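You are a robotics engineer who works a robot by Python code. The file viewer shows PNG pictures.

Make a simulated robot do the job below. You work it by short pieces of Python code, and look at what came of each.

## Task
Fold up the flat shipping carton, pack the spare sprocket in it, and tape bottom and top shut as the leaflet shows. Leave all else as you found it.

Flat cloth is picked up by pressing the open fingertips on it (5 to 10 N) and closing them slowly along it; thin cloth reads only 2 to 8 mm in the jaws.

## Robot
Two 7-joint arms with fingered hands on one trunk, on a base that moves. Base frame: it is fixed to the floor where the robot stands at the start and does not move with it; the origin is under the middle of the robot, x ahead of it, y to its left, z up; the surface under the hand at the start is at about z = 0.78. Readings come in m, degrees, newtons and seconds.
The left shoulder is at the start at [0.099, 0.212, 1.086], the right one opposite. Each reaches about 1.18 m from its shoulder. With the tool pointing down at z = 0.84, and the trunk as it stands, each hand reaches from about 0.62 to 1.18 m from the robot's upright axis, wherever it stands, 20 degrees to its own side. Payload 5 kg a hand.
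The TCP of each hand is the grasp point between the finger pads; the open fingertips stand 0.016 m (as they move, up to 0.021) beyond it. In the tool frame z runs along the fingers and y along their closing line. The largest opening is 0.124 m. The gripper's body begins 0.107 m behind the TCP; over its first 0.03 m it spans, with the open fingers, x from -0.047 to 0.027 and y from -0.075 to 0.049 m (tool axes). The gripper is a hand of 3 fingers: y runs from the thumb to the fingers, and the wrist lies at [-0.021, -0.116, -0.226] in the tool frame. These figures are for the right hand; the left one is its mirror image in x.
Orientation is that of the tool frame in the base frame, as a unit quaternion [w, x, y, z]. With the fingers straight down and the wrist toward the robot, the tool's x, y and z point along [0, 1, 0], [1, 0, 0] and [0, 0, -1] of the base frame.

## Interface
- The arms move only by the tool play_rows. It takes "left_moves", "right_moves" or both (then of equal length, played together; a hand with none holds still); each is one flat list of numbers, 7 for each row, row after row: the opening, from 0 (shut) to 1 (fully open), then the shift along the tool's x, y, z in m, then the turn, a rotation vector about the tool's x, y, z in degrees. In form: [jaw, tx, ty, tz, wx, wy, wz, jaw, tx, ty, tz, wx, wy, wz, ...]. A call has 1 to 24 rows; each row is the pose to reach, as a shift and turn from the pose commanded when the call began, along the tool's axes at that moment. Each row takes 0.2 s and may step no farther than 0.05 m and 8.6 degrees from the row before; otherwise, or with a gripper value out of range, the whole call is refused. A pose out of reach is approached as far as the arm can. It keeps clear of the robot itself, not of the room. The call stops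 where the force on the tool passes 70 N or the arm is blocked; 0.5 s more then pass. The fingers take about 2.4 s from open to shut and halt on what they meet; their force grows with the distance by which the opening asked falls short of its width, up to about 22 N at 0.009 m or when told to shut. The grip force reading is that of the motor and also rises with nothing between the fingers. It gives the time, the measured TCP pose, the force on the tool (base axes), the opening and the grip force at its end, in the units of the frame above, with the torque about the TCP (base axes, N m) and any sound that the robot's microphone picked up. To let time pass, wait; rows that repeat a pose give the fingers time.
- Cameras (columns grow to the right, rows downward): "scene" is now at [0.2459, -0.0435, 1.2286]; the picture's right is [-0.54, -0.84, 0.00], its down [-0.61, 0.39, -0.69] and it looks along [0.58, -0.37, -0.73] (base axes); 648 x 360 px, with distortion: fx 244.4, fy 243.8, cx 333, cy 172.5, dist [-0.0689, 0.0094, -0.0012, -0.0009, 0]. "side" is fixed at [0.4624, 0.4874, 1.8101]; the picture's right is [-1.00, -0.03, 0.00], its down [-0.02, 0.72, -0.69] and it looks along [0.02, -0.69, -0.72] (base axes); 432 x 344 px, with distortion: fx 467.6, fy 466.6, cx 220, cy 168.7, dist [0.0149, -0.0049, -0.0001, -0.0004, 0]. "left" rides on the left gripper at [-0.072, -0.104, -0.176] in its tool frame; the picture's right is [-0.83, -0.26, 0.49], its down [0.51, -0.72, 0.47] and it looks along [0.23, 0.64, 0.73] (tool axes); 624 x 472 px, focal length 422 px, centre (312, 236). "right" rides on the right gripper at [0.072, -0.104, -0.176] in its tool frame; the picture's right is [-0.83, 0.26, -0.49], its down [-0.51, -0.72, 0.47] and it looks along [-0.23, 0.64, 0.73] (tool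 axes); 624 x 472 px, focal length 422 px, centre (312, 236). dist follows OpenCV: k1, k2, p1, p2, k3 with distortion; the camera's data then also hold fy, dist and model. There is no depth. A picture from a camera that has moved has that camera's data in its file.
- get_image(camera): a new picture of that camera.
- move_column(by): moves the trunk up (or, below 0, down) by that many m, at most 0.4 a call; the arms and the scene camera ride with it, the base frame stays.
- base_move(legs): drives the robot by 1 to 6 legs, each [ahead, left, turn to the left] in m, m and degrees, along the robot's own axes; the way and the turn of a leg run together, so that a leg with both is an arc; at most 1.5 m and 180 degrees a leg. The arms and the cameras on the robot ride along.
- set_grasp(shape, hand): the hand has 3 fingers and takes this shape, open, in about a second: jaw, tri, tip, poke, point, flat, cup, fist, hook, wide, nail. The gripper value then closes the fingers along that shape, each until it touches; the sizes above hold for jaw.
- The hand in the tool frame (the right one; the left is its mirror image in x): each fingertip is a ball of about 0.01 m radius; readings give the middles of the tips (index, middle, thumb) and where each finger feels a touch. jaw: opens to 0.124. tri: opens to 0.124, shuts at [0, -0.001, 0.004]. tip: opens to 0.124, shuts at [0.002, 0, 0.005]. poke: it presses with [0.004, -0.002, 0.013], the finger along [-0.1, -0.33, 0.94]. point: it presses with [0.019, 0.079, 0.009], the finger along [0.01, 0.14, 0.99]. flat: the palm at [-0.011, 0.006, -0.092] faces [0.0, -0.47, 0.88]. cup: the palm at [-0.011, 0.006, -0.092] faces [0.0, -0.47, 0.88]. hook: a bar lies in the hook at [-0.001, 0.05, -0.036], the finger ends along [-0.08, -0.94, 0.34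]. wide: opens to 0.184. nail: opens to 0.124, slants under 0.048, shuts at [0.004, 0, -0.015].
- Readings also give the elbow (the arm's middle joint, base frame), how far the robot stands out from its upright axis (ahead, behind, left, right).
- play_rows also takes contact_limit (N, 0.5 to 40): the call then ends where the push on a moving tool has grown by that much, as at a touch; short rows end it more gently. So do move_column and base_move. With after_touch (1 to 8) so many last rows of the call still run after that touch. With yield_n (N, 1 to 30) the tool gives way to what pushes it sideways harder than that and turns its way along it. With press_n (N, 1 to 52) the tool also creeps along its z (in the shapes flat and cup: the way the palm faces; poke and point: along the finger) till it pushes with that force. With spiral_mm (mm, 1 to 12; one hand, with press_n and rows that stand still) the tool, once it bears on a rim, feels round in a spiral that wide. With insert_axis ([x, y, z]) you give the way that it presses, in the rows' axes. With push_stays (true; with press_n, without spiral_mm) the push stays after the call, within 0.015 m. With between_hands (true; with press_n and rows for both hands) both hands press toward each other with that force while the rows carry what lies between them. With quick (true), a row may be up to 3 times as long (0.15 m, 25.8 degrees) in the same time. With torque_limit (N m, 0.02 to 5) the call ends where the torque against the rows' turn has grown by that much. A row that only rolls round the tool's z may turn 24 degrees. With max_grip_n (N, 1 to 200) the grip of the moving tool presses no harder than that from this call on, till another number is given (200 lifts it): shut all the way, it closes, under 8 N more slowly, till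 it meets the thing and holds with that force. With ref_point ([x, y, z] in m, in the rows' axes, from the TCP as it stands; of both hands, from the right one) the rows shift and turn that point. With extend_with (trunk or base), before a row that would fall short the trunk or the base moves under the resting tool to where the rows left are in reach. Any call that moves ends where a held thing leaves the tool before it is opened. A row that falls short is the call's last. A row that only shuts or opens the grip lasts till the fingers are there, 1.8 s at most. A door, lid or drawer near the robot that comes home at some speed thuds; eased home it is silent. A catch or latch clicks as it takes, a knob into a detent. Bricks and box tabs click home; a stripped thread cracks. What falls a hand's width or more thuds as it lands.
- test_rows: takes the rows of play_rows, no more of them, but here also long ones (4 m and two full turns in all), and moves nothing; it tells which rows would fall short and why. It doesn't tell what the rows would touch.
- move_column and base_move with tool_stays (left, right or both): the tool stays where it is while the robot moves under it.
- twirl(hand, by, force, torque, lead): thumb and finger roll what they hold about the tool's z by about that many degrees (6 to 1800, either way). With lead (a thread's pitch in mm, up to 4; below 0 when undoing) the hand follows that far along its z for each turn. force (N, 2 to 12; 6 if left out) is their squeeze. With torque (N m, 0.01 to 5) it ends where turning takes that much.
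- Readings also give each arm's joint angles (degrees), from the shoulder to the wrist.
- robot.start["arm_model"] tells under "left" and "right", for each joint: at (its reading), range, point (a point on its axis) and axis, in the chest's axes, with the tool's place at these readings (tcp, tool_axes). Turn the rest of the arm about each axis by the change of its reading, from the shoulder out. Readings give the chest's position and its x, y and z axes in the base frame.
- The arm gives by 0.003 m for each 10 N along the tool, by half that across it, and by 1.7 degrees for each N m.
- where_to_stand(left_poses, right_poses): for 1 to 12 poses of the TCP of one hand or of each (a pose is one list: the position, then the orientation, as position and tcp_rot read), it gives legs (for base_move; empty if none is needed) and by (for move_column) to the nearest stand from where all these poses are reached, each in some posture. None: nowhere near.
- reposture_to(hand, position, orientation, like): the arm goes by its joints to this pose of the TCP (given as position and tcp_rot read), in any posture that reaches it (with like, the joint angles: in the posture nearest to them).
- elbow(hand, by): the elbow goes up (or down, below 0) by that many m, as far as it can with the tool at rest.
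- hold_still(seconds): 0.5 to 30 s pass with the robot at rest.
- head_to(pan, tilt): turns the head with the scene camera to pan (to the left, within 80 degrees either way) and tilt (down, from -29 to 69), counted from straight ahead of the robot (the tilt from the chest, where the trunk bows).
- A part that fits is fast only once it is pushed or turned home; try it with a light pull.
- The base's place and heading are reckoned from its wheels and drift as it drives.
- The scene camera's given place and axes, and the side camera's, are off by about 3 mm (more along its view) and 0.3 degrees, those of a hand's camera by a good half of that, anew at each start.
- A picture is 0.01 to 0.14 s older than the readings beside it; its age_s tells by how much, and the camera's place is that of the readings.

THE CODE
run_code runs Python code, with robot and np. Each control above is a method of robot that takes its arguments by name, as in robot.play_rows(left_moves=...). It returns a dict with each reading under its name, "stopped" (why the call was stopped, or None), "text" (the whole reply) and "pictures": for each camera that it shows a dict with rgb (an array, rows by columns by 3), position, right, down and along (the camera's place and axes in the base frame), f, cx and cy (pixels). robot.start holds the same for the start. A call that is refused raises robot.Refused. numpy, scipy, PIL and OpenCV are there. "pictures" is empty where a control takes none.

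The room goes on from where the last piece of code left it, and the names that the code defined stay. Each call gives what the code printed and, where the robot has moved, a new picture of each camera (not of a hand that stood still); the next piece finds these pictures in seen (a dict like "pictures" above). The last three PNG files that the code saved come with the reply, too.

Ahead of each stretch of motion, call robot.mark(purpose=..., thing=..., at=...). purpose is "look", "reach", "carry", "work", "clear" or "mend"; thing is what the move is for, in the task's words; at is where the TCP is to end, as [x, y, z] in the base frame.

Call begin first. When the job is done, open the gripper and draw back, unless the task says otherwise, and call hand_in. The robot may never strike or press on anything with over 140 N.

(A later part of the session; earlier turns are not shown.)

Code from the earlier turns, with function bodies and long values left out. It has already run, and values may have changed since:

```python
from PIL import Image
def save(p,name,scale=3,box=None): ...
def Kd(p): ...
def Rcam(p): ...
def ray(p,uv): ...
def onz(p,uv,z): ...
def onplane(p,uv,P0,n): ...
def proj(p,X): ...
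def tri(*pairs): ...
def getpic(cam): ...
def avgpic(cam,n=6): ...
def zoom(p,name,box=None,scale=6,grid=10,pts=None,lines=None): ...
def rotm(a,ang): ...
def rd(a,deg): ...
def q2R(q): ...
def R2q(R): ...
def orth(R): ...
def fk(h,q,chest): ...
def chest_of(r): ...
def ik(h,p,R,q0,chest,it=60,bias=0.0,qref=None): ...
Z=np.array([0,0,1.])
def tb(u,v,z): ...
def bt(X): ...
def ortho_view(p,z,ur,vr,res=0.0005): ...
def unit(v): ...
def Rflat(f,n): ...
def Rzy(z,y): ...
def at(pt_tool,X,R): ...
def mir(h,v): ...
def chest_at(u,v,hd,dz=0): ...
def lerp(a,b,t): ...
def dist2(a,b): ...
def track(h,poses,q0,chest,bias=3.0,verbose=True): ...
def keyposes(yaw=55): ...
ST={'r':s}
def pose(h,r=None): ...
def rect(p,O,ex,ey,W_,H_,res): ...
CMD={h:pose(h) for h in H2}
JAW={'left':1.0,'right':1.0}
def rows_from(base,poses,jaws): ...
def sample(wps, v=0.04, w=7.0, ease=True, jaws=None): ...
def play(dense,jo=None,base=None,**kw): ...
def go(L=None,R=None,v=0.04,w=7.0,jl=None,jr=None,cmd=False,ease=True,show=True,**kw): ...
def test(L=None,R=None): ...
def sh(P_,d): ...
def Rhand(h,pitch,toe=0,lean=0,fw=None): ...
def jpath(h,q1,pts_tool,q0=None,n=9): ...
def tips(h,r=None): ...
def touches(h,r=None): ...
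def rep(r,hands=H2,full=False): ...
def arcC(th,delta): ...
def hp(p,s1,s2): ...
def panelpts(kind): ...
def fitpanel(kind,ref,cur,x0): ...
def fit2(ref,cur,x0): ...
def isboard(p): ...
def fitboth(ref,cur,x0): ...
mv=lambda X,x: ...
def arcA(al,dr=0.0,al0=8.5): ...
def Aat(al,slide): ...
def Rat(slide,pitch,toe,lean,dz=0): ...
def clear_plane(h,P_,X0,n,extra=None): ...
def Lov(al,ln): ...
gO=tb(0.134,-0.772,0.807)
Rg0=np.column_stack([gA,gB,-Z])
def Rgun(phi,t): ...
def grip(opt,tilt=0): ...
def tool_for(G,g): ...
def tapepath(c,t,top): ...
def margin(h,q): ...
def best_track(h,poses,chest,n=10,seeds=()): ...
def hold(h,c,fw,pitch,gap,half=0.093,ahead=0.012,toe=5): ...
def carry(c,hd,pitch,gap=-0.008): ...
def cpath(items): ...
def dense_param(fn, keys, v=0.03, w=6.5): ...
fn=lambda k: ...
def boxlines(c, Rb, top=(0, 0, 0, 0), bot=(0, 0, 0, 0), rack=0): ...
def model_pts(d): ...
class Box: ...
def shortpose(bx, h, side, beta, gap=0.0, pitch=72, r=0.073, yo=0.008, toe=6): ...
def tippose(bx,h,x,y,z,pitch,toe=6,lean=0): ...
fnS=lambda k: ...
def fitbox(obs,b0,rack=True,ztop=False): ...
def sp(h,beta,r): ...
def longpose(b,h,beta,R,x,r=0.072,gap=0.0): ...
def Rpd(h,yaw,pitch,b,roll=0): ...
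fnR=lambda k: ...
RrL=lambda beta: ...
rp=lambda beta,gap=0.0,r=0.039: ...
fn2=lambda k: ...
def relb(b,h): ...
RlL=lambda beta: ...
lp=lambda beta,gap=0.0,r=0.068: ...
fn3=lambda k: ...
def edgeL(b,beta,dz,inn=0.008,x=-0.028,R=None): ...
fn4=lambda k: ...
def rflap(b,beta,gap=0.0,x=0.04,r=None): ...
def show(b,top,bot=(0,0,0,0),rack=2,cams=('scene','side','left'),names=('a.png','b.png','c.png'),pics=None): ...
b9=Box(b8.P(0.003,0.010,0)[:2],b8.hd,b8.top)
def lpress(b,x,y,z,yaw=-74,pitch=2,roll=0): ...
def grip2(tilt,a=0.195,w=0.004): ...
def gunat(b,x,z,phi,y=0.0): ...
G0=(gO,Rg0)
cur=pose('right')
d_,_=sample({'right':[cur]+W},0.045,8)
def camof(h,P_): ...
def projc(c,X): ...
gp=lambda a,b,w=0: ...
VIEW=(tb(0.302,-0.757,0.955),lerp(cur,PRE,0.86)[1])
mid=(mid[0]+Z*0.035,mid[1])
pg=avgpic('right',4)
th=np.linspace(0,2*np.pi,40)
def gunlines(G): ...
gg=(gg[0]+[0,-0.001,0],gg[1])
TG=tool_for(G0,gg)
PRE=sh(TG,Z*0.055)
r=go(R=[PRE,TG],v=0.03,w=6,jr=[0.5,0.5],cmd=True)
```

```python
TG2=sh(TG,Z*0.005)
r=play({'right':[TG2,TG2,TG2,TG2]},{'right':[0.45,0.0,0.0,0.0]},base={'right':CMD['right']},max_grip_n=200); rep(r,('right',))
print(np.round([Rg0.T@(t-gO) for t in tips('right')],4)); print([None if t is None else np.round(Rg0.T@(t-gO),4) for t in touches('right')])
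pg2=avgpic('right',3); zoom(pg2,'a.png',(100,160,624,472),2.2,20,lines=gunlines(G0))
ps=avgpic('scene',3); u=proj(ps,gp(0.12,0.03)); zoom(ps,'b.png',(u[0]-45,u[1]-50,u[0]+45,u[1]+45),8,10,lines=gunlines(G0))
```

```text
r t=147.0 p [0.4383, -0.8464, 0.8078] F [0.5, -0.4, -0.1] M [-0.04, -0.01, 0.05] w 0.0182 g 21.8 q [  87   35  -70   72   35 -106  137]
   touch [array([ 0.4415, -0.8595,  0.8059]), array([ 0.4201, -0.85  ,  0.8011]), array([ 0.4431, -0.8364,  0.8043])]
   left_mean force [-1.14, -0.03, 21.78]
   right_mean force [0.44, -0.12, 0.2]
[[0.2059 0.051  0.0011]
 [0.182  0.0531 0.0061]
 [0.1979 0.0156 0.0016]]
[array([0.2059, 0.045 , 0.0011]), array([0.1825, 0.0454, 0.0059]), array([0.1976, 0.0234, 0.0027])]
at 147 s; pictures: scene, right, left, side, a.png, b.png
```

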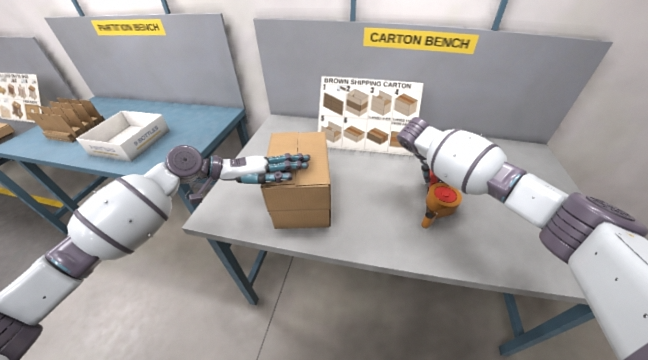

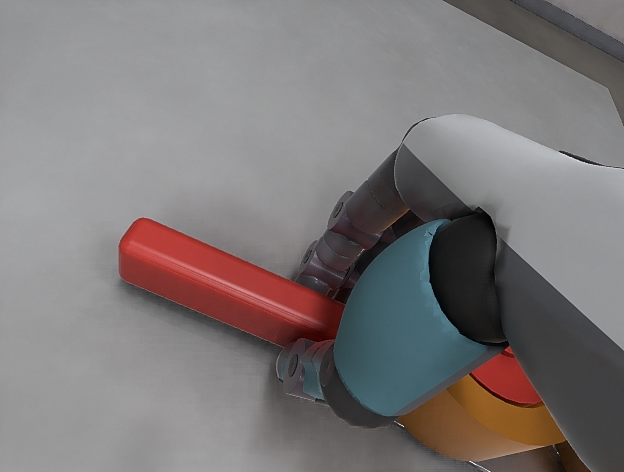

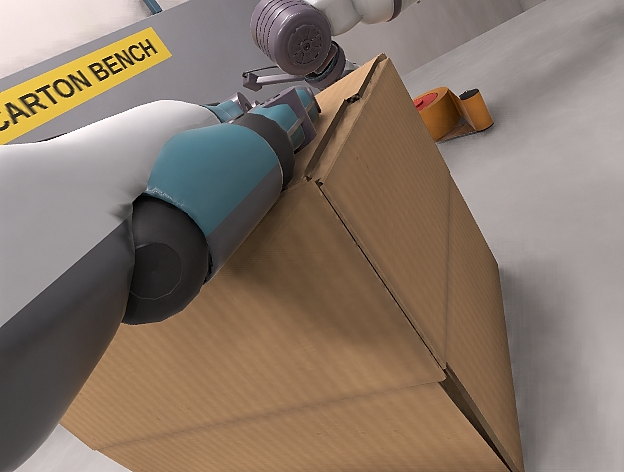

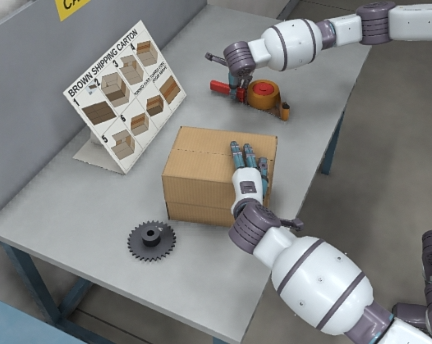

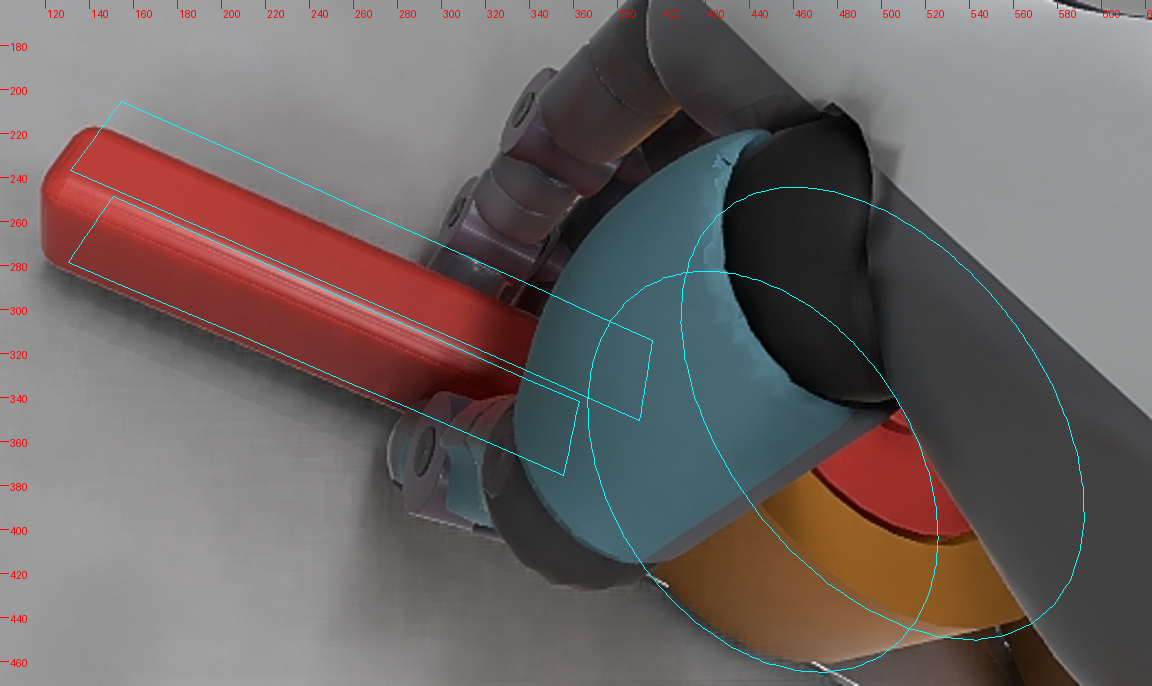

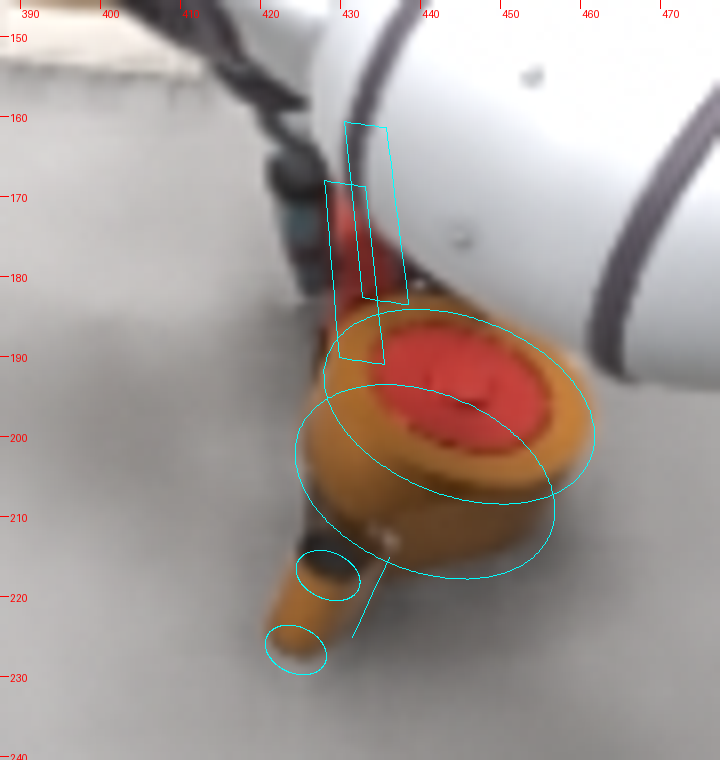

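```python
Ptool0=pose('right'); g_meas=(Rg0.T@(Ptool0[0]-gO), Rg0.T@Ptool0[1])
print(g_meas)
robot.mark(purpose='carry',thing='tape gun',at=tool_for(gunat(b9,0.16,-0.05,110),g_meas)[0].tolist())
A=sh(TG2,Z*0.008); B=sh(TG2,Z*0.018); C=sh(TG2,Z*0.03)
r=play({'right':[A,B,C,C,C]},{'right':[0]*5},base={'right':CMD['right']}); rep(r,('right',))
def gunpose(g=None,P_=None):
    g=g or g_meas; P_=P_ or pose('right'); Rg=P_[1]@g[1].T; return (P_[0]-Rg@g[0],Rg)
pg3=avgpic('right',3); 
Image.fromarray(np.hstack([pg2['rgb'],pg3['rgb']])).save('a.png')
pd_=avgpic('side',3); u=proj(pd_,gp(0.12,0.03)); zoom(pd_,'b.png',(u[0]-60,u[1]-50,u[0]+60,u[1]+40),8,10,lines=gunlines(gunpose()))
print(r['right_fingertips'],r['right_touch'])
```

```text
(array([ 0.1974,  0.0345, -0.0008]), array([[ 0.9849, -0.0001,  0.173 ],
       [ 0.0004,  1.    , -0.0017],
       [-0.173 ,  0.0017,  0.9849]]))
r t=148.6 p [0.44, -0.8451, 0.8387] F [0.2, -0.5, -4.1] M [0.07, -0.17, 0.01] w 0.0182 g 21.9 q [  88   36  -69   74   35 -109  136]
   touch [array([ 0.4438, -0.8589,  0.8364]), array([ 0.4216, -0.849 ,  0.8316]), array([ 0.4458, -0.8357,  0.8351])]
   left_mean force [-2.47, 0.08, 21.24]
   right_mean force [0.04, -0.06, -2.72]
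[[0.0077, 0.0179, 0.0045], [-0.0164, 0.0186, 0.0041], [0.0, -0.0189, 0.0025]] [[0.0087, 0.0109, 0.0039], [-0.0161, 0.0113, 0.0043], [0.0006, -0.011, 0.0038]]
at 149 s; pictures: scene, right, side, a.png, b.png
```

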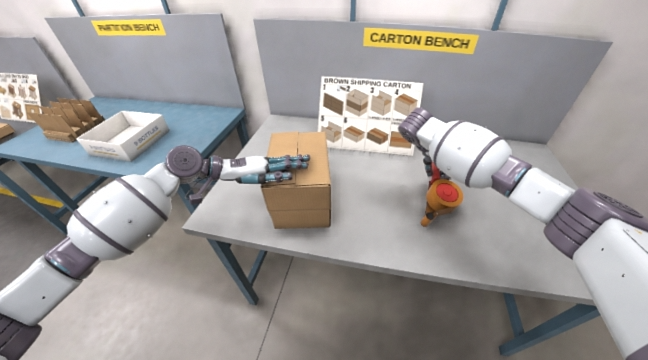

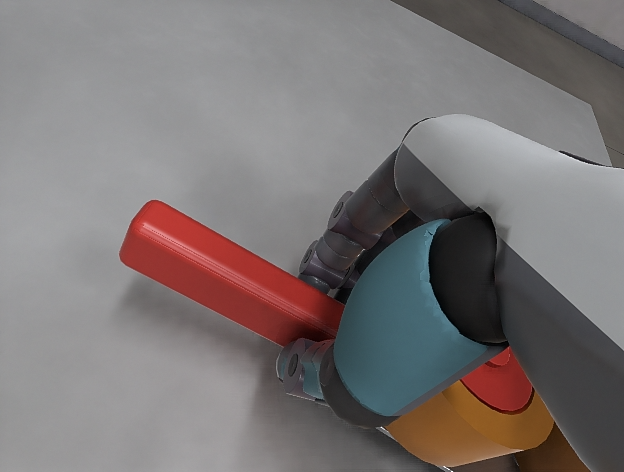

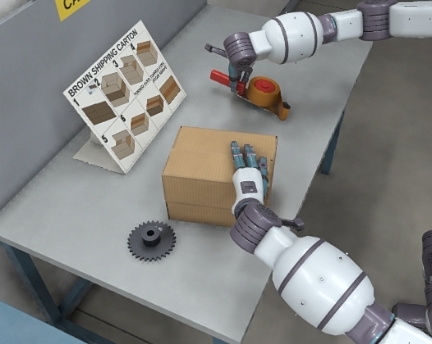

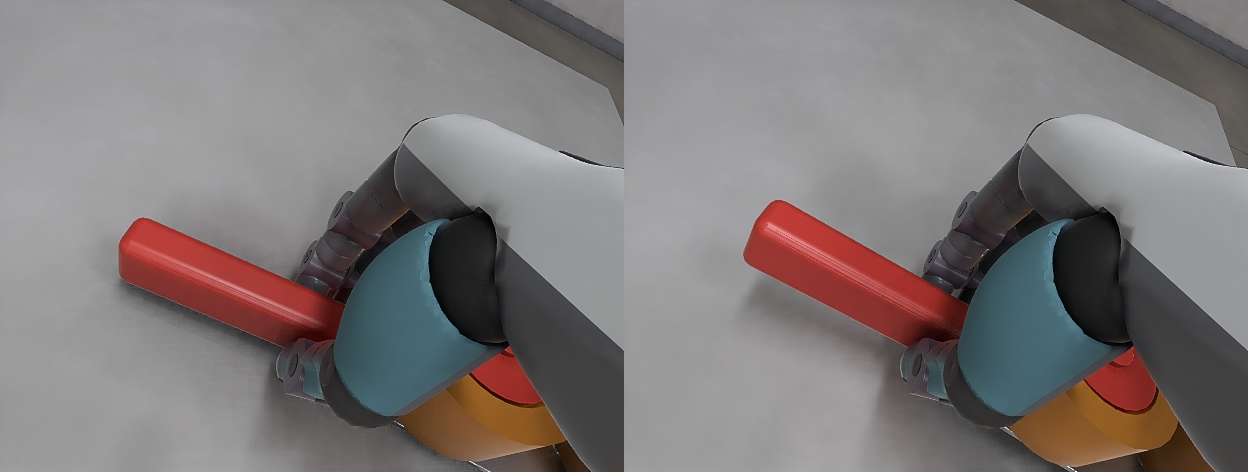

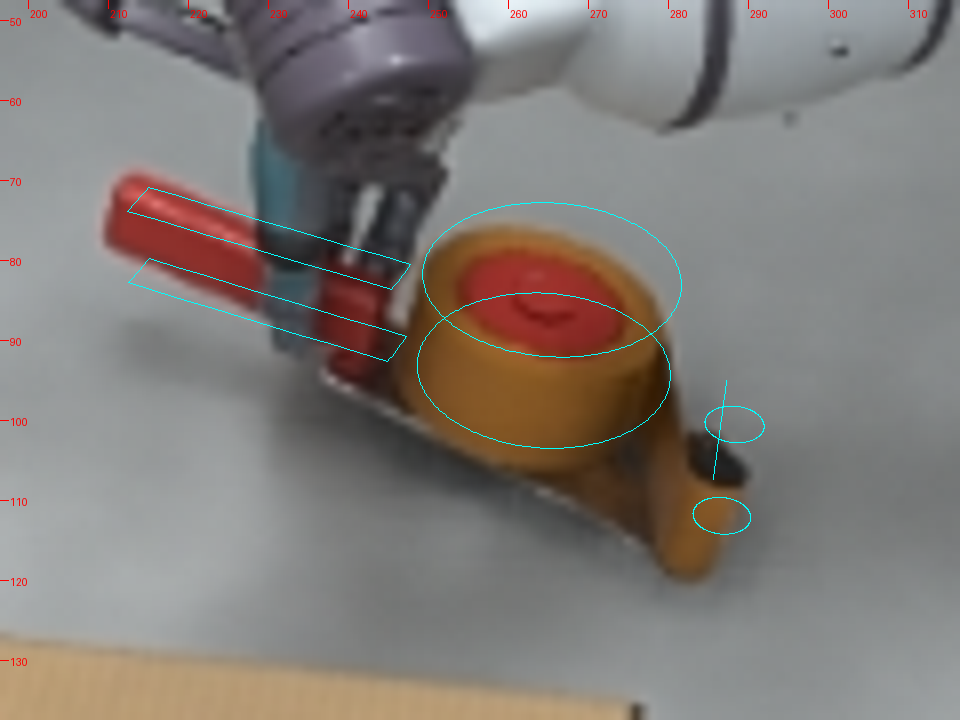

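```python
GP=np.array([0.1974,0.0345,0.003])   # pinch centre in gun axes
def gtool(G,tau,gp_=None):
    gp_=GP if gp_ is None else gp_
    R=G[1]@rd([0,1,0],tau); return (G[0]+G[1]@gp_-R@np.array([0,0,0.004]),R)
pv=np.array([-0.008,0.0,0.027]); PV=gO+Rg0@pv
def Gup(th,lift=0.0,yaw=0.0,d=np.zeros(3)):
    Rg=rd(Z,yaw)@Rg0@rd([0,1,0],th); return (PV+Z*lift+d-Rg@pv,Rg)
print(np.round(Gup(9)[1][:,0],3), gtool(Gup(8.6),1.4)[0],CMD['right'][0], dist2(gtool(Gup(8.6),1.4),CMD['right']))
Gfar=gunat(b9,0.172,0.035,103)
yawT=np.degrees(np.arctan2(b9.x[1],b9.x[0])-np.arctan2(Rg0[1,1],Rg0[0,1])); print(yawT)
Gm=(b9.P(0.075,-0.2,0.03),Gup(90,0,70)[1])
Wg=[gtool(Gup(18),12),gtool(Gup(38,0.003),12),gtool(Gup(56,0.012),12),gtool(Gup(76,0.06,8,Rg0[:,0]*0.04),12),gtool(Gup(88,0.15,35,Rg0[:,0]*0.10-Rg0[:,1]*0.1),10),gtool(Gm,9),gtool(Gfar,8)]
for w in Wg: print(np.round(bt(w[0]),3))
test(R=Wg)
o=track('right',Wg,np.array(ST['r']['right_joint angles']),chest_of(ST['r']))
```

```text
[ 0.895 -0.418  0.156] [ 0.4323 -0.8436  0.8384] [ 0.4403 -0.8457  0.84  ] (np.float64(0.008484393045358219), np.float64(1.6848306239831262e-15))
107.20821902666701
[ 0.309 -0.818  0.87 ]
[ 0.268 -0.815  0.931]
[ 0.215 -0.812  0.977]
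[ 0.191 -0.807  1.045]
[ 0.232 -0.718  1.136]
[ 0.343 -0.551  1.198]
[ 0.435 -0.301  1.19 ]
every row is in reach
right fingertips at the last pose, as now bent (base frame): [[0.748, -0.405, 1.193], [0.743, -0.401, 1.17], [0.71, -0.4, 1.194]]
r [  82.   42.  -67.   91.   22. -107.  151.] err 0.000 elbow [-0.1  -1.03  1.07] wrist [ 0.19 -0.69  1.05]
r [  69.   44.  -54.  107.   -1. -110.  155.] err 0.000 elbow [-0.15 -1.05  1.01] wrist [ 0.09 -0.69  1.06]
r [  55.   42.  -45.  118.  -25. -109.  156.] err 0.000 elbow [-0.22 -1.05  0.95] wrist [ 0.01 -0.68  1.04]
r [ 36.  31. -24. 125. -48. -84. 152.] err 0.000 elbow [-0.32 -1.01  0.86] wrist [-0.04 -0.71  1.03]
r [ 37.  23. -13. 125. -32. -51. 140.] err 0.000 elbow [-0.31 -0.95  0.84] wrist [-0.02 -0.73  1.08]
r [ 60.  24. -21. 102.  17. -28. 113.] err 0.000 elbow [-0.16 -0.93  0.92] wrist [ 0.15 -0.71  1.14]
r [ 92.   7. -40.  46. 111. -36.  38.] err 0.000 elbow [-0.02 -0.76  1.1 ] wrist [ 0.37 -0.54  1.16]
at 149 s; pictures: scene, side
```

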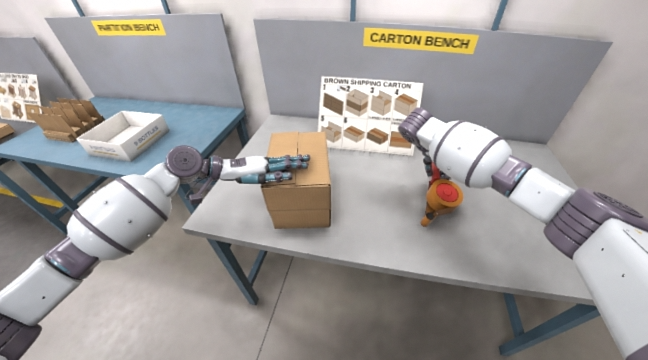

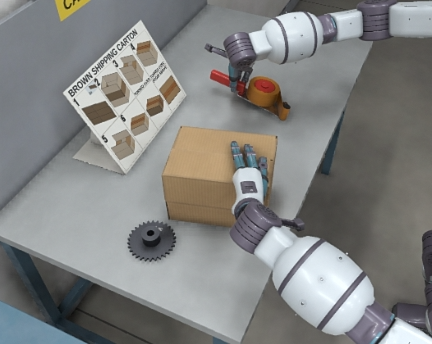

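```python
PV=gO+Rg0@(pv+[0.008,0,0])
Wg=[gtool(Gup(18,0,3),12),gtool(Gup(38,0.003,10),12),gtool(Gup(56,0.012,19),12),gtool(Gup(76,0.06,32,Rg0[:,0]*0.04-Rg0[:,1]*0.02),12),gtool(Gup(88,0.15,52,Rg0[:,0]*0.10-Rg0[:,1]*0.1),10)]
o=track('right',Wg+[gtool(Gm,9),gtool(Gfar,8)],np.array(ST['r']['right_joint angles']),chest_of(ST['r']))
r=go(R=Wg,cmd=True,v=0.035,w=6.5); rep(r)
def gunfrom(tau,P_=None,gp_=None):
    P_=P_ or pose('right'); Rg=P_[1]@rd([0,1,0],tau).T; return (P_[0]+P_[1]@np.array([0,0,0.004])-Rg@(GP if gp_ is None else gp_),Rg)
G=gunfrom(8)
pd_=avgpic('side',3); u=proj(pd_,G[0]+G[1]@[0.12,0.03,0]); zoom(pd_,'b.png',(u[0]-60,u[1]-55,u[0]+60,u[1]+55),8,10,lines=gunlines(G))
ps=avgpic('scene',3); u=proj(ps,G[0]+G[1]@[0.12,0.03,0]); zoom(ps,'a.png',(u[0]-80,u[1]-80,u[0]+80,u[1]+80),6,10,lines=gunlines(G))
print(r['right_fingertips'],r['right_touch'])
```

```text
r [  82.   41.  -67.   91.   21. -105.  148.] err 0.000 elbow [-0.1  -1.03  1.07] wrist [ 0.19 -0.69  1.05]
r [  69.   45.  -55.  109.    0. -102.  151.] err 0.000 elbow [-0.16 -1.07  1.02] wrist [ 0.08 -0.7   1.06]
r [ 48.  45. -37. 121. -20. -88. 149.] err 0.000 elbow [-0.25 -1.08  0.95] wrist [-0.01 -0.73  1.04]
r [ 30.  36. -15. 126. -31. -57. 148.] err 0.000 elbow [-0.35 -1.05  0.87] wrist [-0.04 -0.78  1.03]
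r [ 38.  31.  -8. 120.  -7. -35. 131.] err 0.000 elbow [-0.31 -1.01  0.86] wrist [ 0.02 -0.8   1.08]
r [ 60.  24. -21. 102.  18. -28. 113.] err 0.000 elbow [-0.16 -0.93  0.92] wrist [ 0.15 -0.71  1.14]
r [ 92.   7. -40.  46. 111. -36.  38.] err 0.000 elbow [-0.02 -0.76  1.1 ] wrist [ 0.37 -0.54  1.16]
r t=153.5 p [0.4043, -0.7234, 1.1346] F [-0.3, 0.5, -3.3] M [0.03, 0.06, 0.01] w 0.0179 g 22.3 q [ 43  46 -22 121 -20 -40 160]
   touch [array([ 0.4118, -0.732 ,  1.1431]), array([ 0.4145, -0.73  ,  1.1204]), array([ 0.4032, -0.7122,  1.1341])]
l t=153.5 p [0.4141, -0.2895, 0.8998] F [-0.7, 0.7, 22.2] M [-0.35, 0.3, 0.1] w 0.0002 g 0.0 q [ 57  50 -35 100 105 -51 -53]
   touch [array([ 0.4136, -0.3816,  0.9745]), array([ 0.447 , -0.3898,  0.9741]), array([ 0.3804, -0.262 ,  0.9734])]
r t=153.5 p [0.4043, -0.7234, 1.1346] F [-0.3, 0.5, -3.3] M [0.03, 0.06, 0.01] w 0.0179 g 22.3 q [ 43  46 -22 121 -20 -40 160]
   touch [array([ 0.4118, -0.732 ,  1.1431]), array([ 0.4145, -0.73  ,  1.1204]), array([ 0.4032, -0.7122,  1.1341])]
[[0.0082, 0.0175, 0.0053], [-0.0148, 0.0177, 0.0057], [-0.0005, -0.0186, 0.0031]] [[0.0081, 0.011, 0.004], [-0.0149, 0.0105, 0.0042], [-0.0011, -0.0105, 0.0039]]
at 154 s; pictures: scene, right, left, side, b.png, a.png
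```

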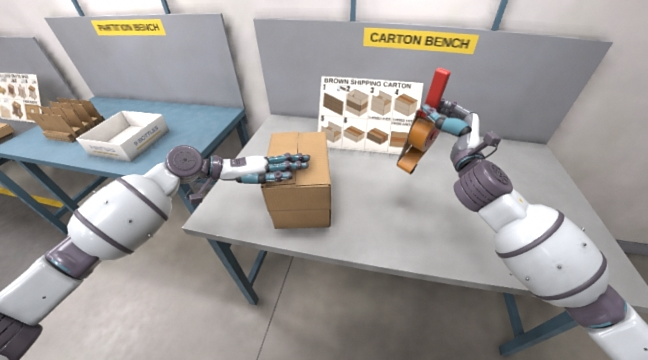

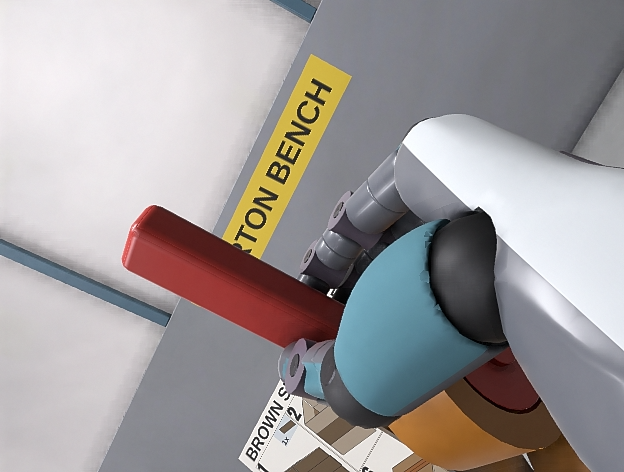

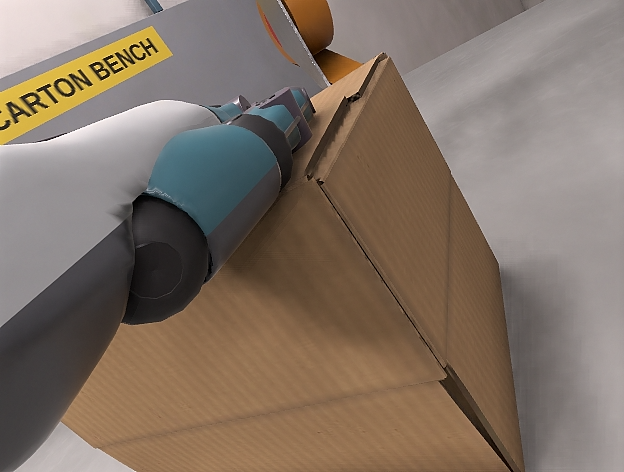

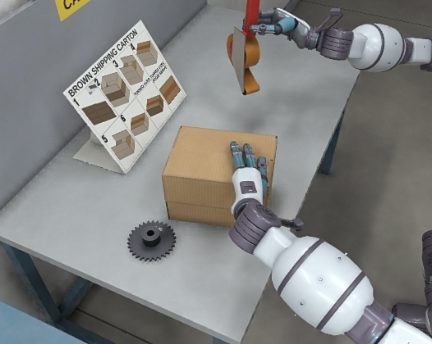

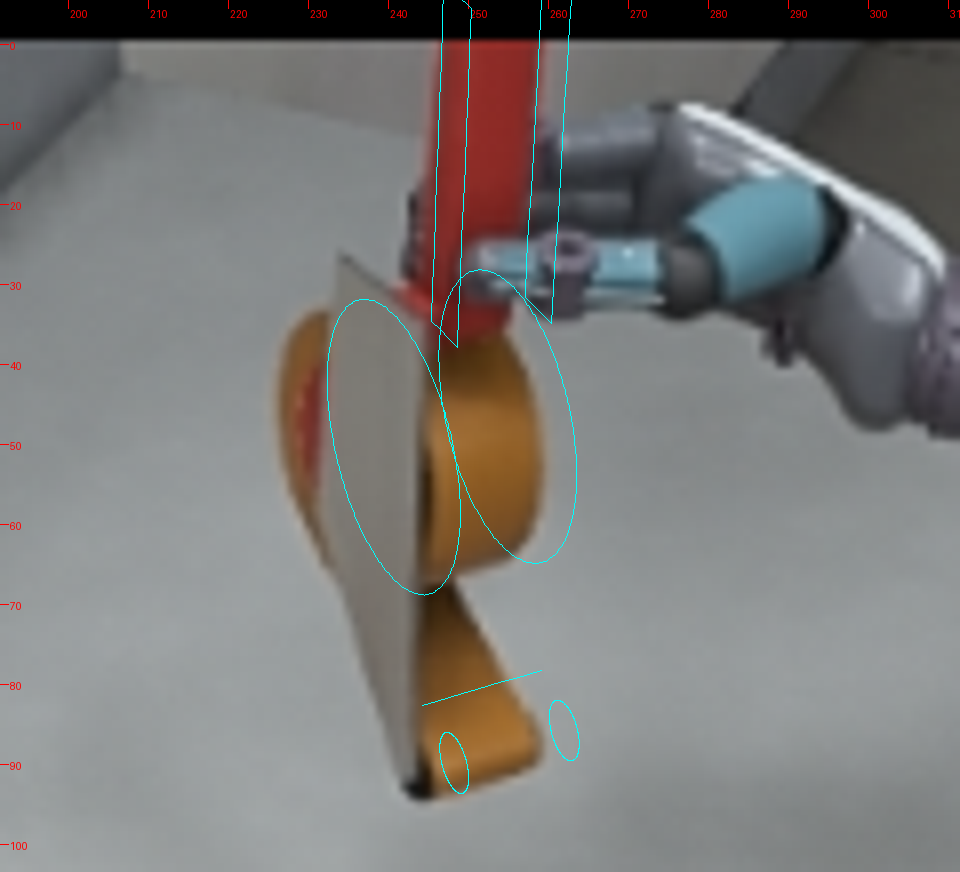

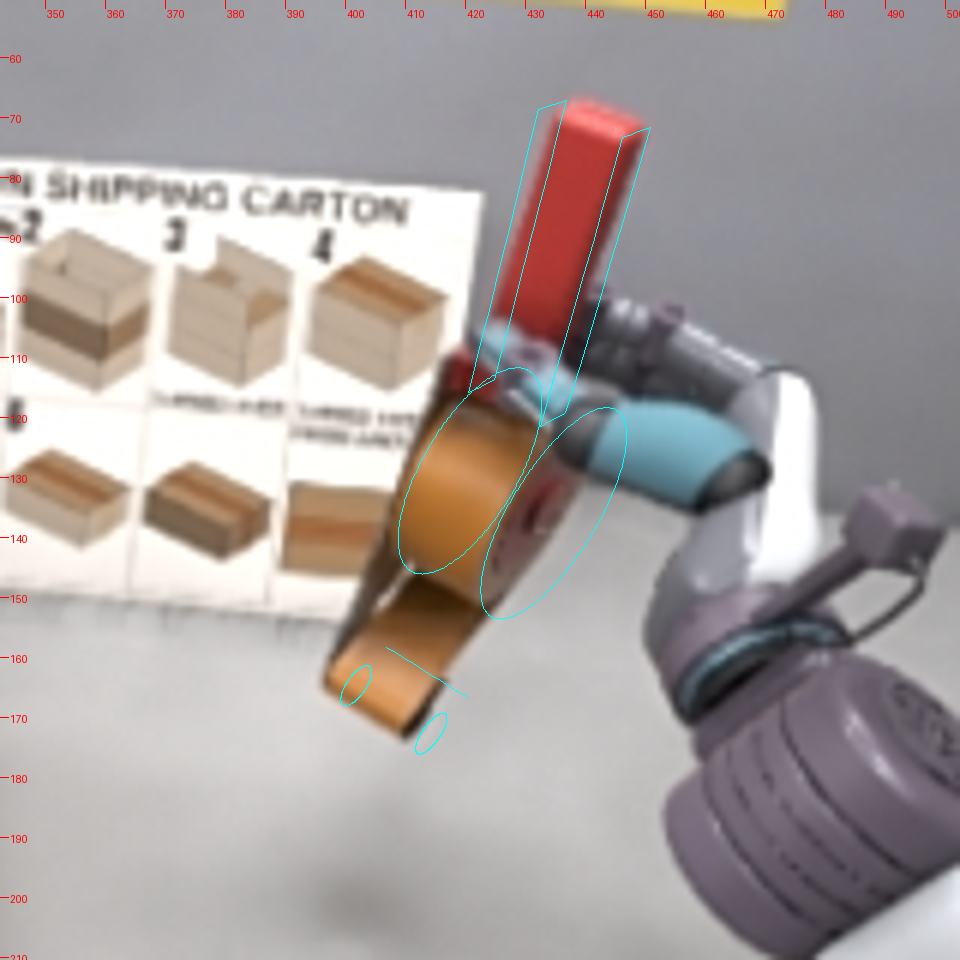

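```python
E1,e1=tri((pd_,(243.8,91.3)),(ps,(398.6,163.0))); E2,e2=tri((pd_,(257.3,86.5)),(ps,(412,170.2)))
P_=pose('right'); t1=P_[1].T@(E1-P_[0]); t2=P_[1].T@(E2-P_[0]); print(t1,t2,e1,e2,(t1+t2)/2,np.linalg.norm(t1-t2))
for tau in (2,4,6):
    G=gunfrom(tau); print(tau,P_[1].T@(G[0]-P_[0]))
Image.fromarray(np.hstack([pg2['rgb'],pg3['rgb'],avgpic('right',2)['rgb']])[150:]).save('c.png')
```

```text
[-0.2029 -0.0325  0.011 ] [-0.1957 -0.0284 -0.0374] [0.1, 0.1] [0.06, 0.07] [-0.1993 -0.0304 -0.0132] 0.04907925244082588
2 [-0.1972 -0.0345 -0.0059]
4 [-0.1967 -0.0345 -0.0128]
6 [-0.196  -0.0345 -0.0196]
at 154 s; pictures: c.png
```

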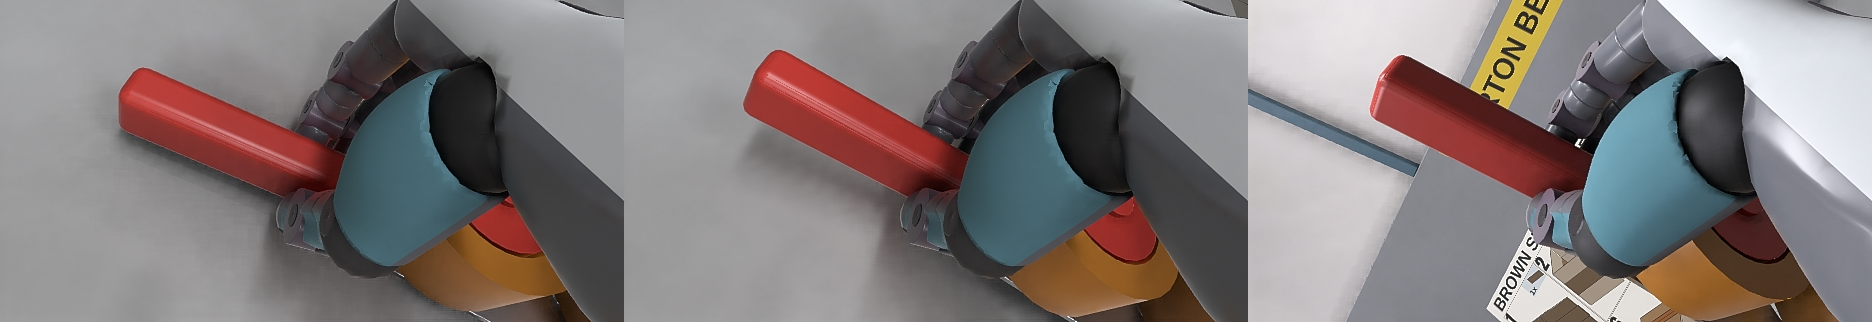

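```python
GP=np.array([0.199,0.032,0.003]); TAU=4.0
def gt(b,x,z,phi,y=0.0): return gtool(gunat(b,x,z,phi,y),TAU)
Gm=(b9.P(0.12,-0.19,0.02),Gup(90,0,80)[1])
Wg=[gtool(Gm,TAU),gt(b9,0.178,0.0,102,-0.05),gt(b9,0.168,-0.056,108,0.0)]
o=track('right',Wg,np.array(ST['r']['right_joint angles']),chest_of(ST['r'])); test(R=Wg)
r=go(R=Wg,cmd=True,v=0.04,w=7); rep(r)
def look(b,G=None,sides=True):
    G=G or gunfrom(TAU); Rb=np.column_stack([b.x,b.y,Z]); Ls=gunlines(G)+[[b.P(0.133,y,-0.06),b.P(0.133,y,0.003),b.P(-0.133,y,0.003),b.P(-0.133,y,-0.06)] for y in (-0.093,0.093)]
    ps=avgpic('scene',4); pd_=avgpic('side',4); c=(G[0]+b.P(0,0,0))/2
    u=proj(ps,c); zoom(ps,'a.png',(u[0]-70,u[1]-80,u[0]+70,u[1]+70),6.5,10,lines=Ls if sides else None)
    u=proj(pd_,c); zoom(pd_,'b.png',(u[0]-80,u[1]-80,u[0]+80,u[1]+60),6.5,10,lines=Ls if sides else None)
    return ps,pd_
ps,pd_=look(b9)
```

```text
r [ 77.  36. -44.  90.  34. -16. 115.] err 0.000 elbow [-0.1  -1.    1.03] wrist [ 0.22 -0.71  1.15]
r [ 119.   14. -125.   43.   50.   36.  164.] err 0.000 elbow [ 0.01 -0.8   1.28] wrist [ 0.38 -0.6   1.15]
r [ 115.    6. -132.   35.   53.   37.  170.] err 0.000 elbow [ 0.01 -0.74  1.24] wrist [ 0.38 -0.54  1.09]
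every row is in reach
right fingertips at the last pose, as now bent (base frame): [[0.754, -0.402, 1.098], [0.747, -0.399, 1.076], [0.717, -0.398, 1.1]]
r t=157.0 p [0.7344, -0.4046, 1.0926] F [0.0, -0.7, -4.2] M [0.02, 0.0, -0.06] w 0.0165 g 22.0 q [ 113    8 -124   35   43   35  172]
   touch [array([ 0.7479, -0.4025,  1.0973]), array([ 0.7406, -0.401 ,  1.0744]), array([ 0.7239, -0.3991,  1.0954])]
l t=157.0 p [0.4142, -0.2896, 0.8997] F [0.4, 0.3, 21.6] M [-0.34, 0.4, -0.07] w 0.1189 g 0.0 q [ 57  50 -36  99 106 -51 -54]
   touch [array([ 0.4137, -0.3821,  0.973 ]), array([ 0.4471, -0.3911,  0.973 ]), array([ 0.3804, -0.2623,  0.9734])]
r t=157.0 p [0.7344, -0.4046, 1.0926] F [0.0, -0.7, -4.2] M [0.02, 0.0, -0.06] w 0.0165 g 22.0 q [ 113    8 -124   35   43   35  172]
   touch [array([ 0.7479, -0.4025,  1.0973]), array([ 0.7406, -0.401 ,  1.0744]), array([ 0.7239, -0.3991,  1.0954])]
at 157 s; pictures: scene, right, left, side, a.png, b.png
```

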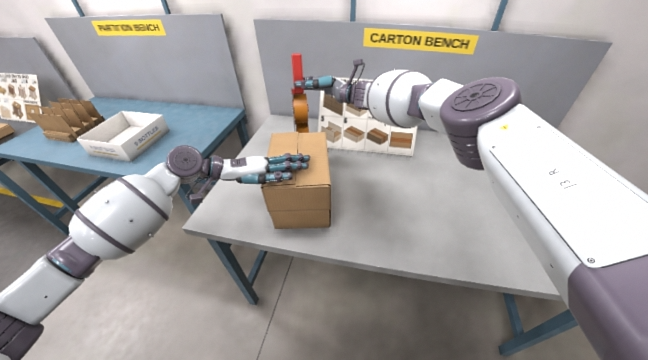

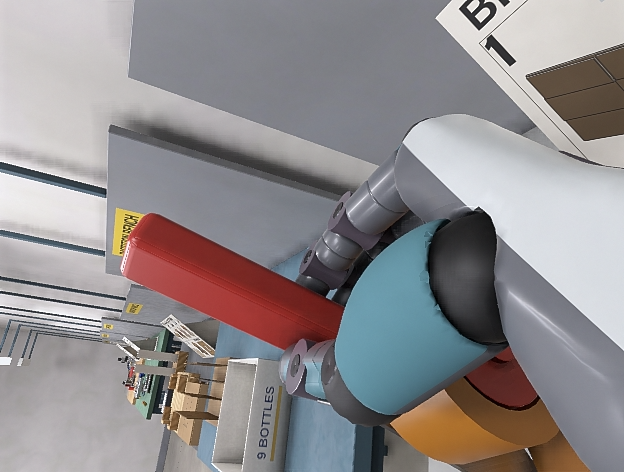

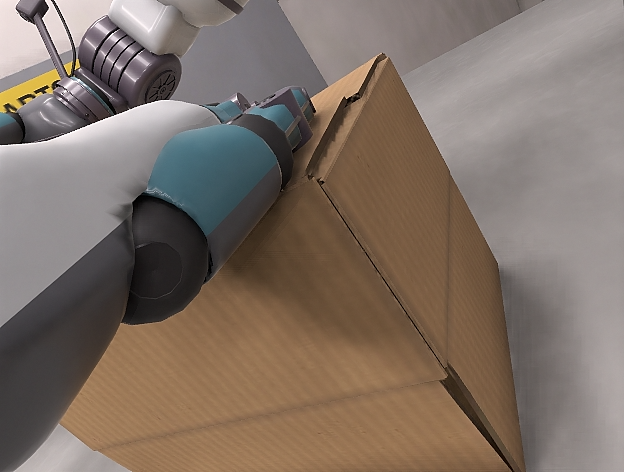

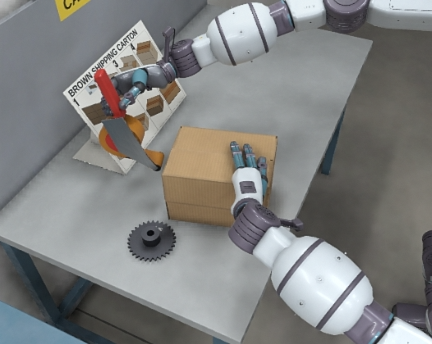

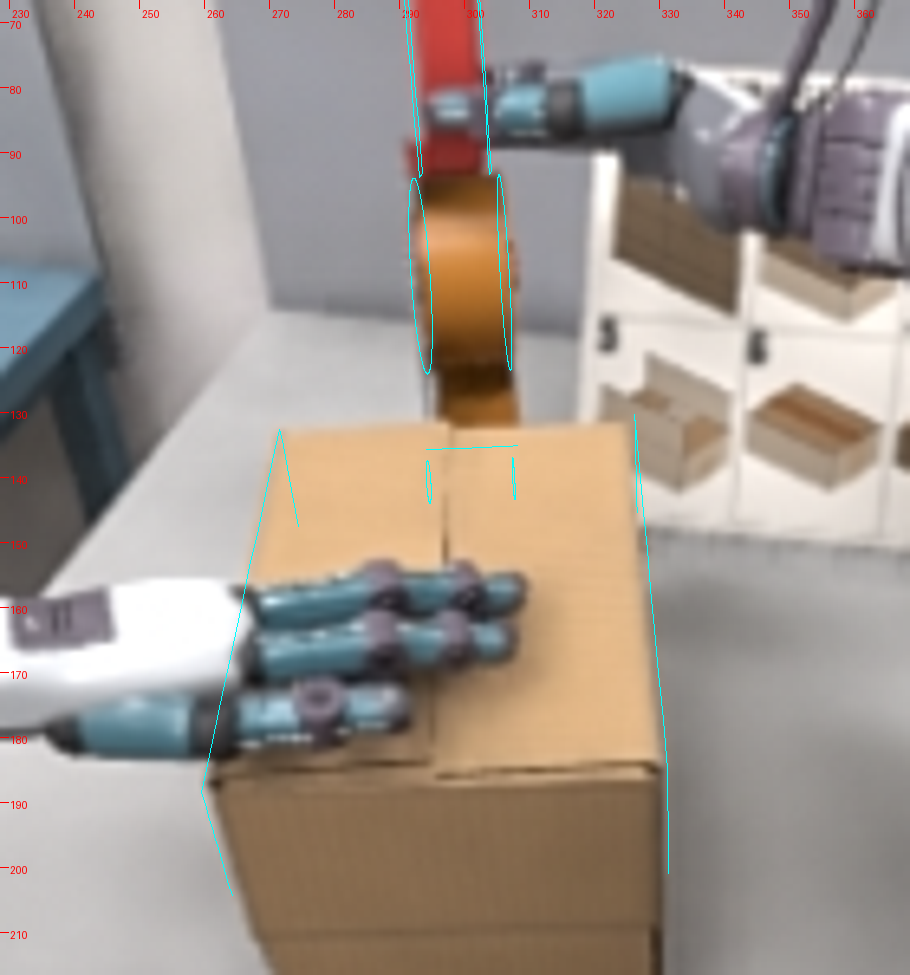

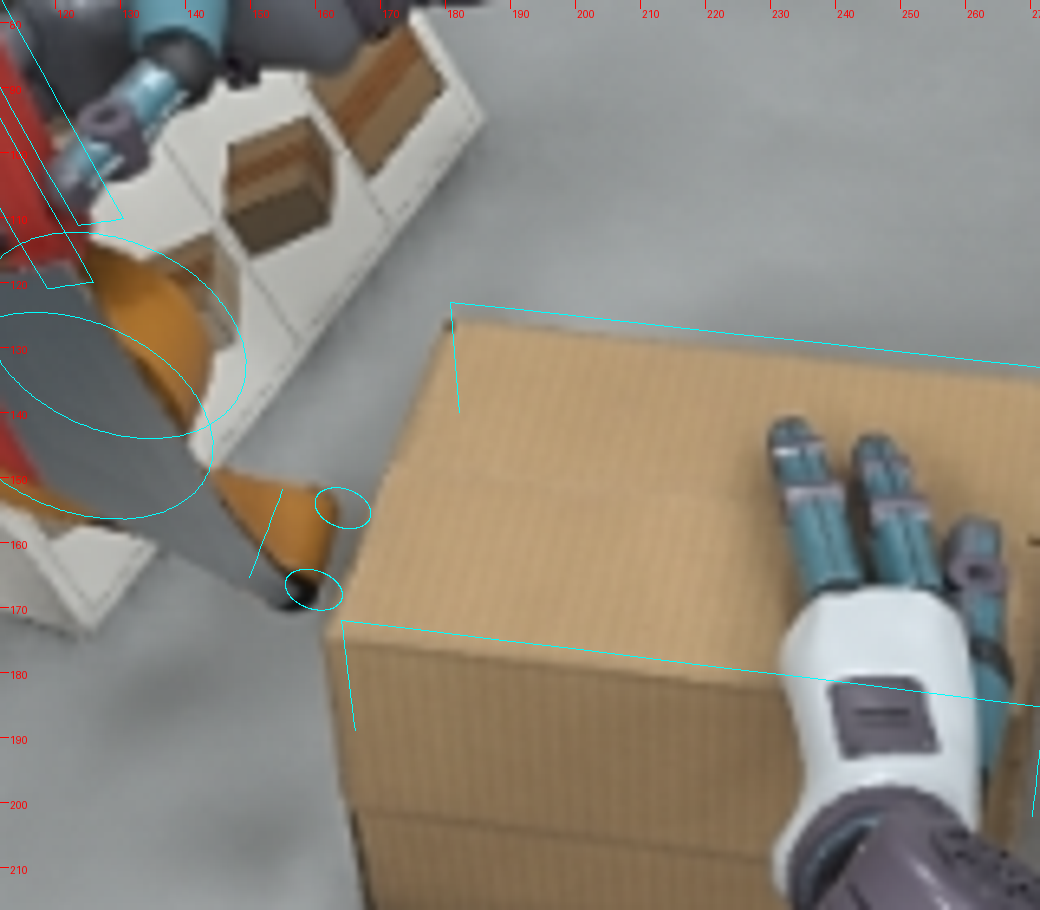

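```python
print(dist2(pose('right'),CMD['right']), np.round(b9.inv(gunfrom(TAU)[0]),4))
G=gunfrom(TAU); print('w axis',np.round([G[1][:,2]@b9.x,G[1][:,2]@b9.y,G[1][2,2]],3),'a axis',np.round([G[1][:,0]@b9.x,G[1][:,0]@b9.y,G[1][2,0]],3))
path=[gt(b9,0.145,-0.056,108),gt(b9,0.145,0.0,100),gt(b9,0.125,0.014,85),gt(b9,0.04,0.014,68),gt(b9,-0.05,0.014,60),gt(b9,-0.133,0.014,45),gt(b9,-0.145,-0.01,35),gt(b9,-0.145,-0.065,30),gt(b9,-0.145,-0.065,65)]
o=track('right',path,np.array(ST['r']['right_joint angles']),chest_of(ST['r'])); test(R=path)
for uv,p in (((297.7,132.0),ps),((295.2,185.0),ps),((172.8,148.8),pd_),((271,160),pd_)):
    print(np.round(b9.inv(onz(p,uv,b9.top+0.003)),4))
for uv in ((295.8,130),(308.3,130)):
    print(np.round(b9.inv(onplane(ps,uv,b9.P(0.185,0,0),b9.x)),4))
```

```text
(np.float64(0.0018421284361032516), np.float64(0.33927022393270145)) [ 0.1676 -0.0008 -0.0578]
w axis [ 0.002  1.    -0.004] a axis [0.306 0.003 0.952]
r [ 115.   12. -121.   45.   46.   31.  167.] err 0.000 elbow [ 0.01 -0.78  1.25] wrist [ 0.36 -0.55  1.09]
r [ 118.   18. -115.   57.   50.   26.  153.] err 0.000 elbow [ 0.01 -0.83  1.27] wrist [ 0.33 -0.56  1.14]
r [110.  28. -97.  73.  53.  20. 123.] err 0.000 elbow [-0.01 -0.91  1.22] wrist [ 0.27 -0.57  1.14]
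r [ 89.  37. -74.  97.  55.  14.  90.] err 0.000 elbow [-0.06 -0.99  1.1 ] wrist [ 0.15 -0.6   1.1 ]
r [ 73.  41. -61. 113.  55.  10.  74.] err 0.000 elbow [-0.13 -1.03  1.02] wrist [ 0.05 -0.63  1.08]
r [ 61.  45. -58. 125.  47.  17.  61.] err 0.000 elbow [-0.19 -1.07  0.98] wrist [-0.05 -0.65  1.04]
r [ 59.  46. -64. 123.  37.  28.  57.] err 0.000 elbow [-0.21 -1.08  0.98] wrist [-0.07 -0.65  0.99]
r [ 57.  45. -69. 117.  30.  38.  55.] err 0.000 elbow [-0.22 -1.07  0.96] wrist [-0.07 -0.65  0.91]
r [ 57.  42. -55. 121.  57.   7.  66.] err 0.000 elbow [-0.21 -1.05  0.96] wrist [-0.04 -0.65  1.02]
every row is in reach
right fingertips at the last pose, as now bent (base frame): [[0.293, -0.341, 1.117], [0.304, -0.34, 1.097], [0.264, -0.338, 1.094]]
[0.1294 0.0041 0.003 ]
[-0.1267  0.0011  0.003 ]
[0.1309 0.0095 0.003 ]
[-0.1221  0.0084  0.003 ]
[ 0.185   0.0156 -0.0233]
[ 0.185  -0.0296 -0.0254]
at 157 s; pictures: scene, side
```

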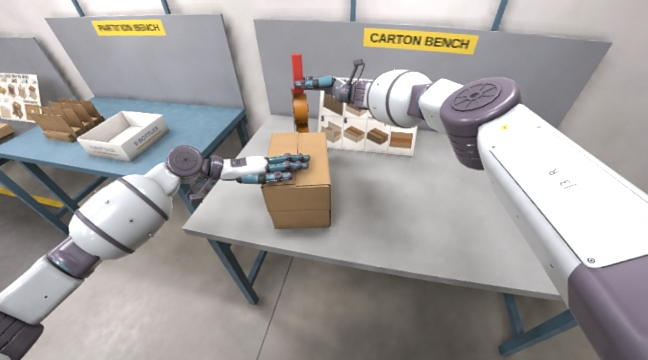

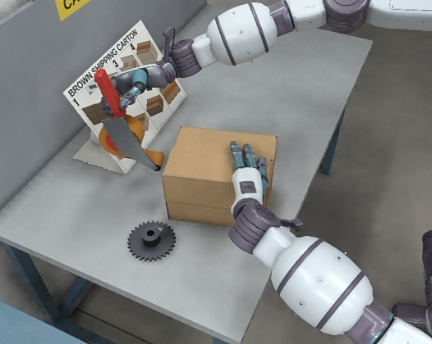

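```python
TAU=5.7
b10=Box(b9.P(0.002,0.005,0)[:2],b9.hd+0.4,b9.top)
robot.mark(purpose='work',thing='tape on the bottom seam of the carton',at=gt(b10,0.142,-0.057,107)[0].tolist())
r=go(R=[gt(b10,0.156,-0.057,107)],cmd=True,v=0.01,show=False)
r=go(R=[gt(b10,0.130,-0.057,107)],cmd=True,v=0.003,ease=False,contact_limit=2.0); rep(r,('left',))
print(r['stopped'], np.round(b10.inv(gunfrom(TAU)[0]),4))
ps,pd_=look(b10)
```

```text
r t=161.1 p [0.6969, -0.3938, 1.0915] F [0.4, -0.1, -4.7] M [-0.04, -0.14, -0.04] w 0.0167 g 21.9 q [ 114   15 -116   50   46   28  162]
   touch [array([ 0.7094, -0.3922,  1.0967]), array([ 0.7053, -0.389 ,  1.0737]), array([ 0.6867, -0.3891,  1.0937])]
l t=161.1 p [0.4144, -0.2898, 0.8988] F [1.7, -1.4, 22.6] M [-0.28, 0.58, -0.05] w 0.0002 g 0.0 q [ 57  50 -36  99 106 -51 -54]
   touch [array([ 0.4139, -0.3821,  0.9732]), array([ 0.4471, -0.3906,  0.9726]), array([ 0.3804, -0.262 ,  0.9725])]
None [ 0.1298 -0.0021 -0.0602]
at 161 s; pictures: scene, right, left, side, a.png, b.png
```

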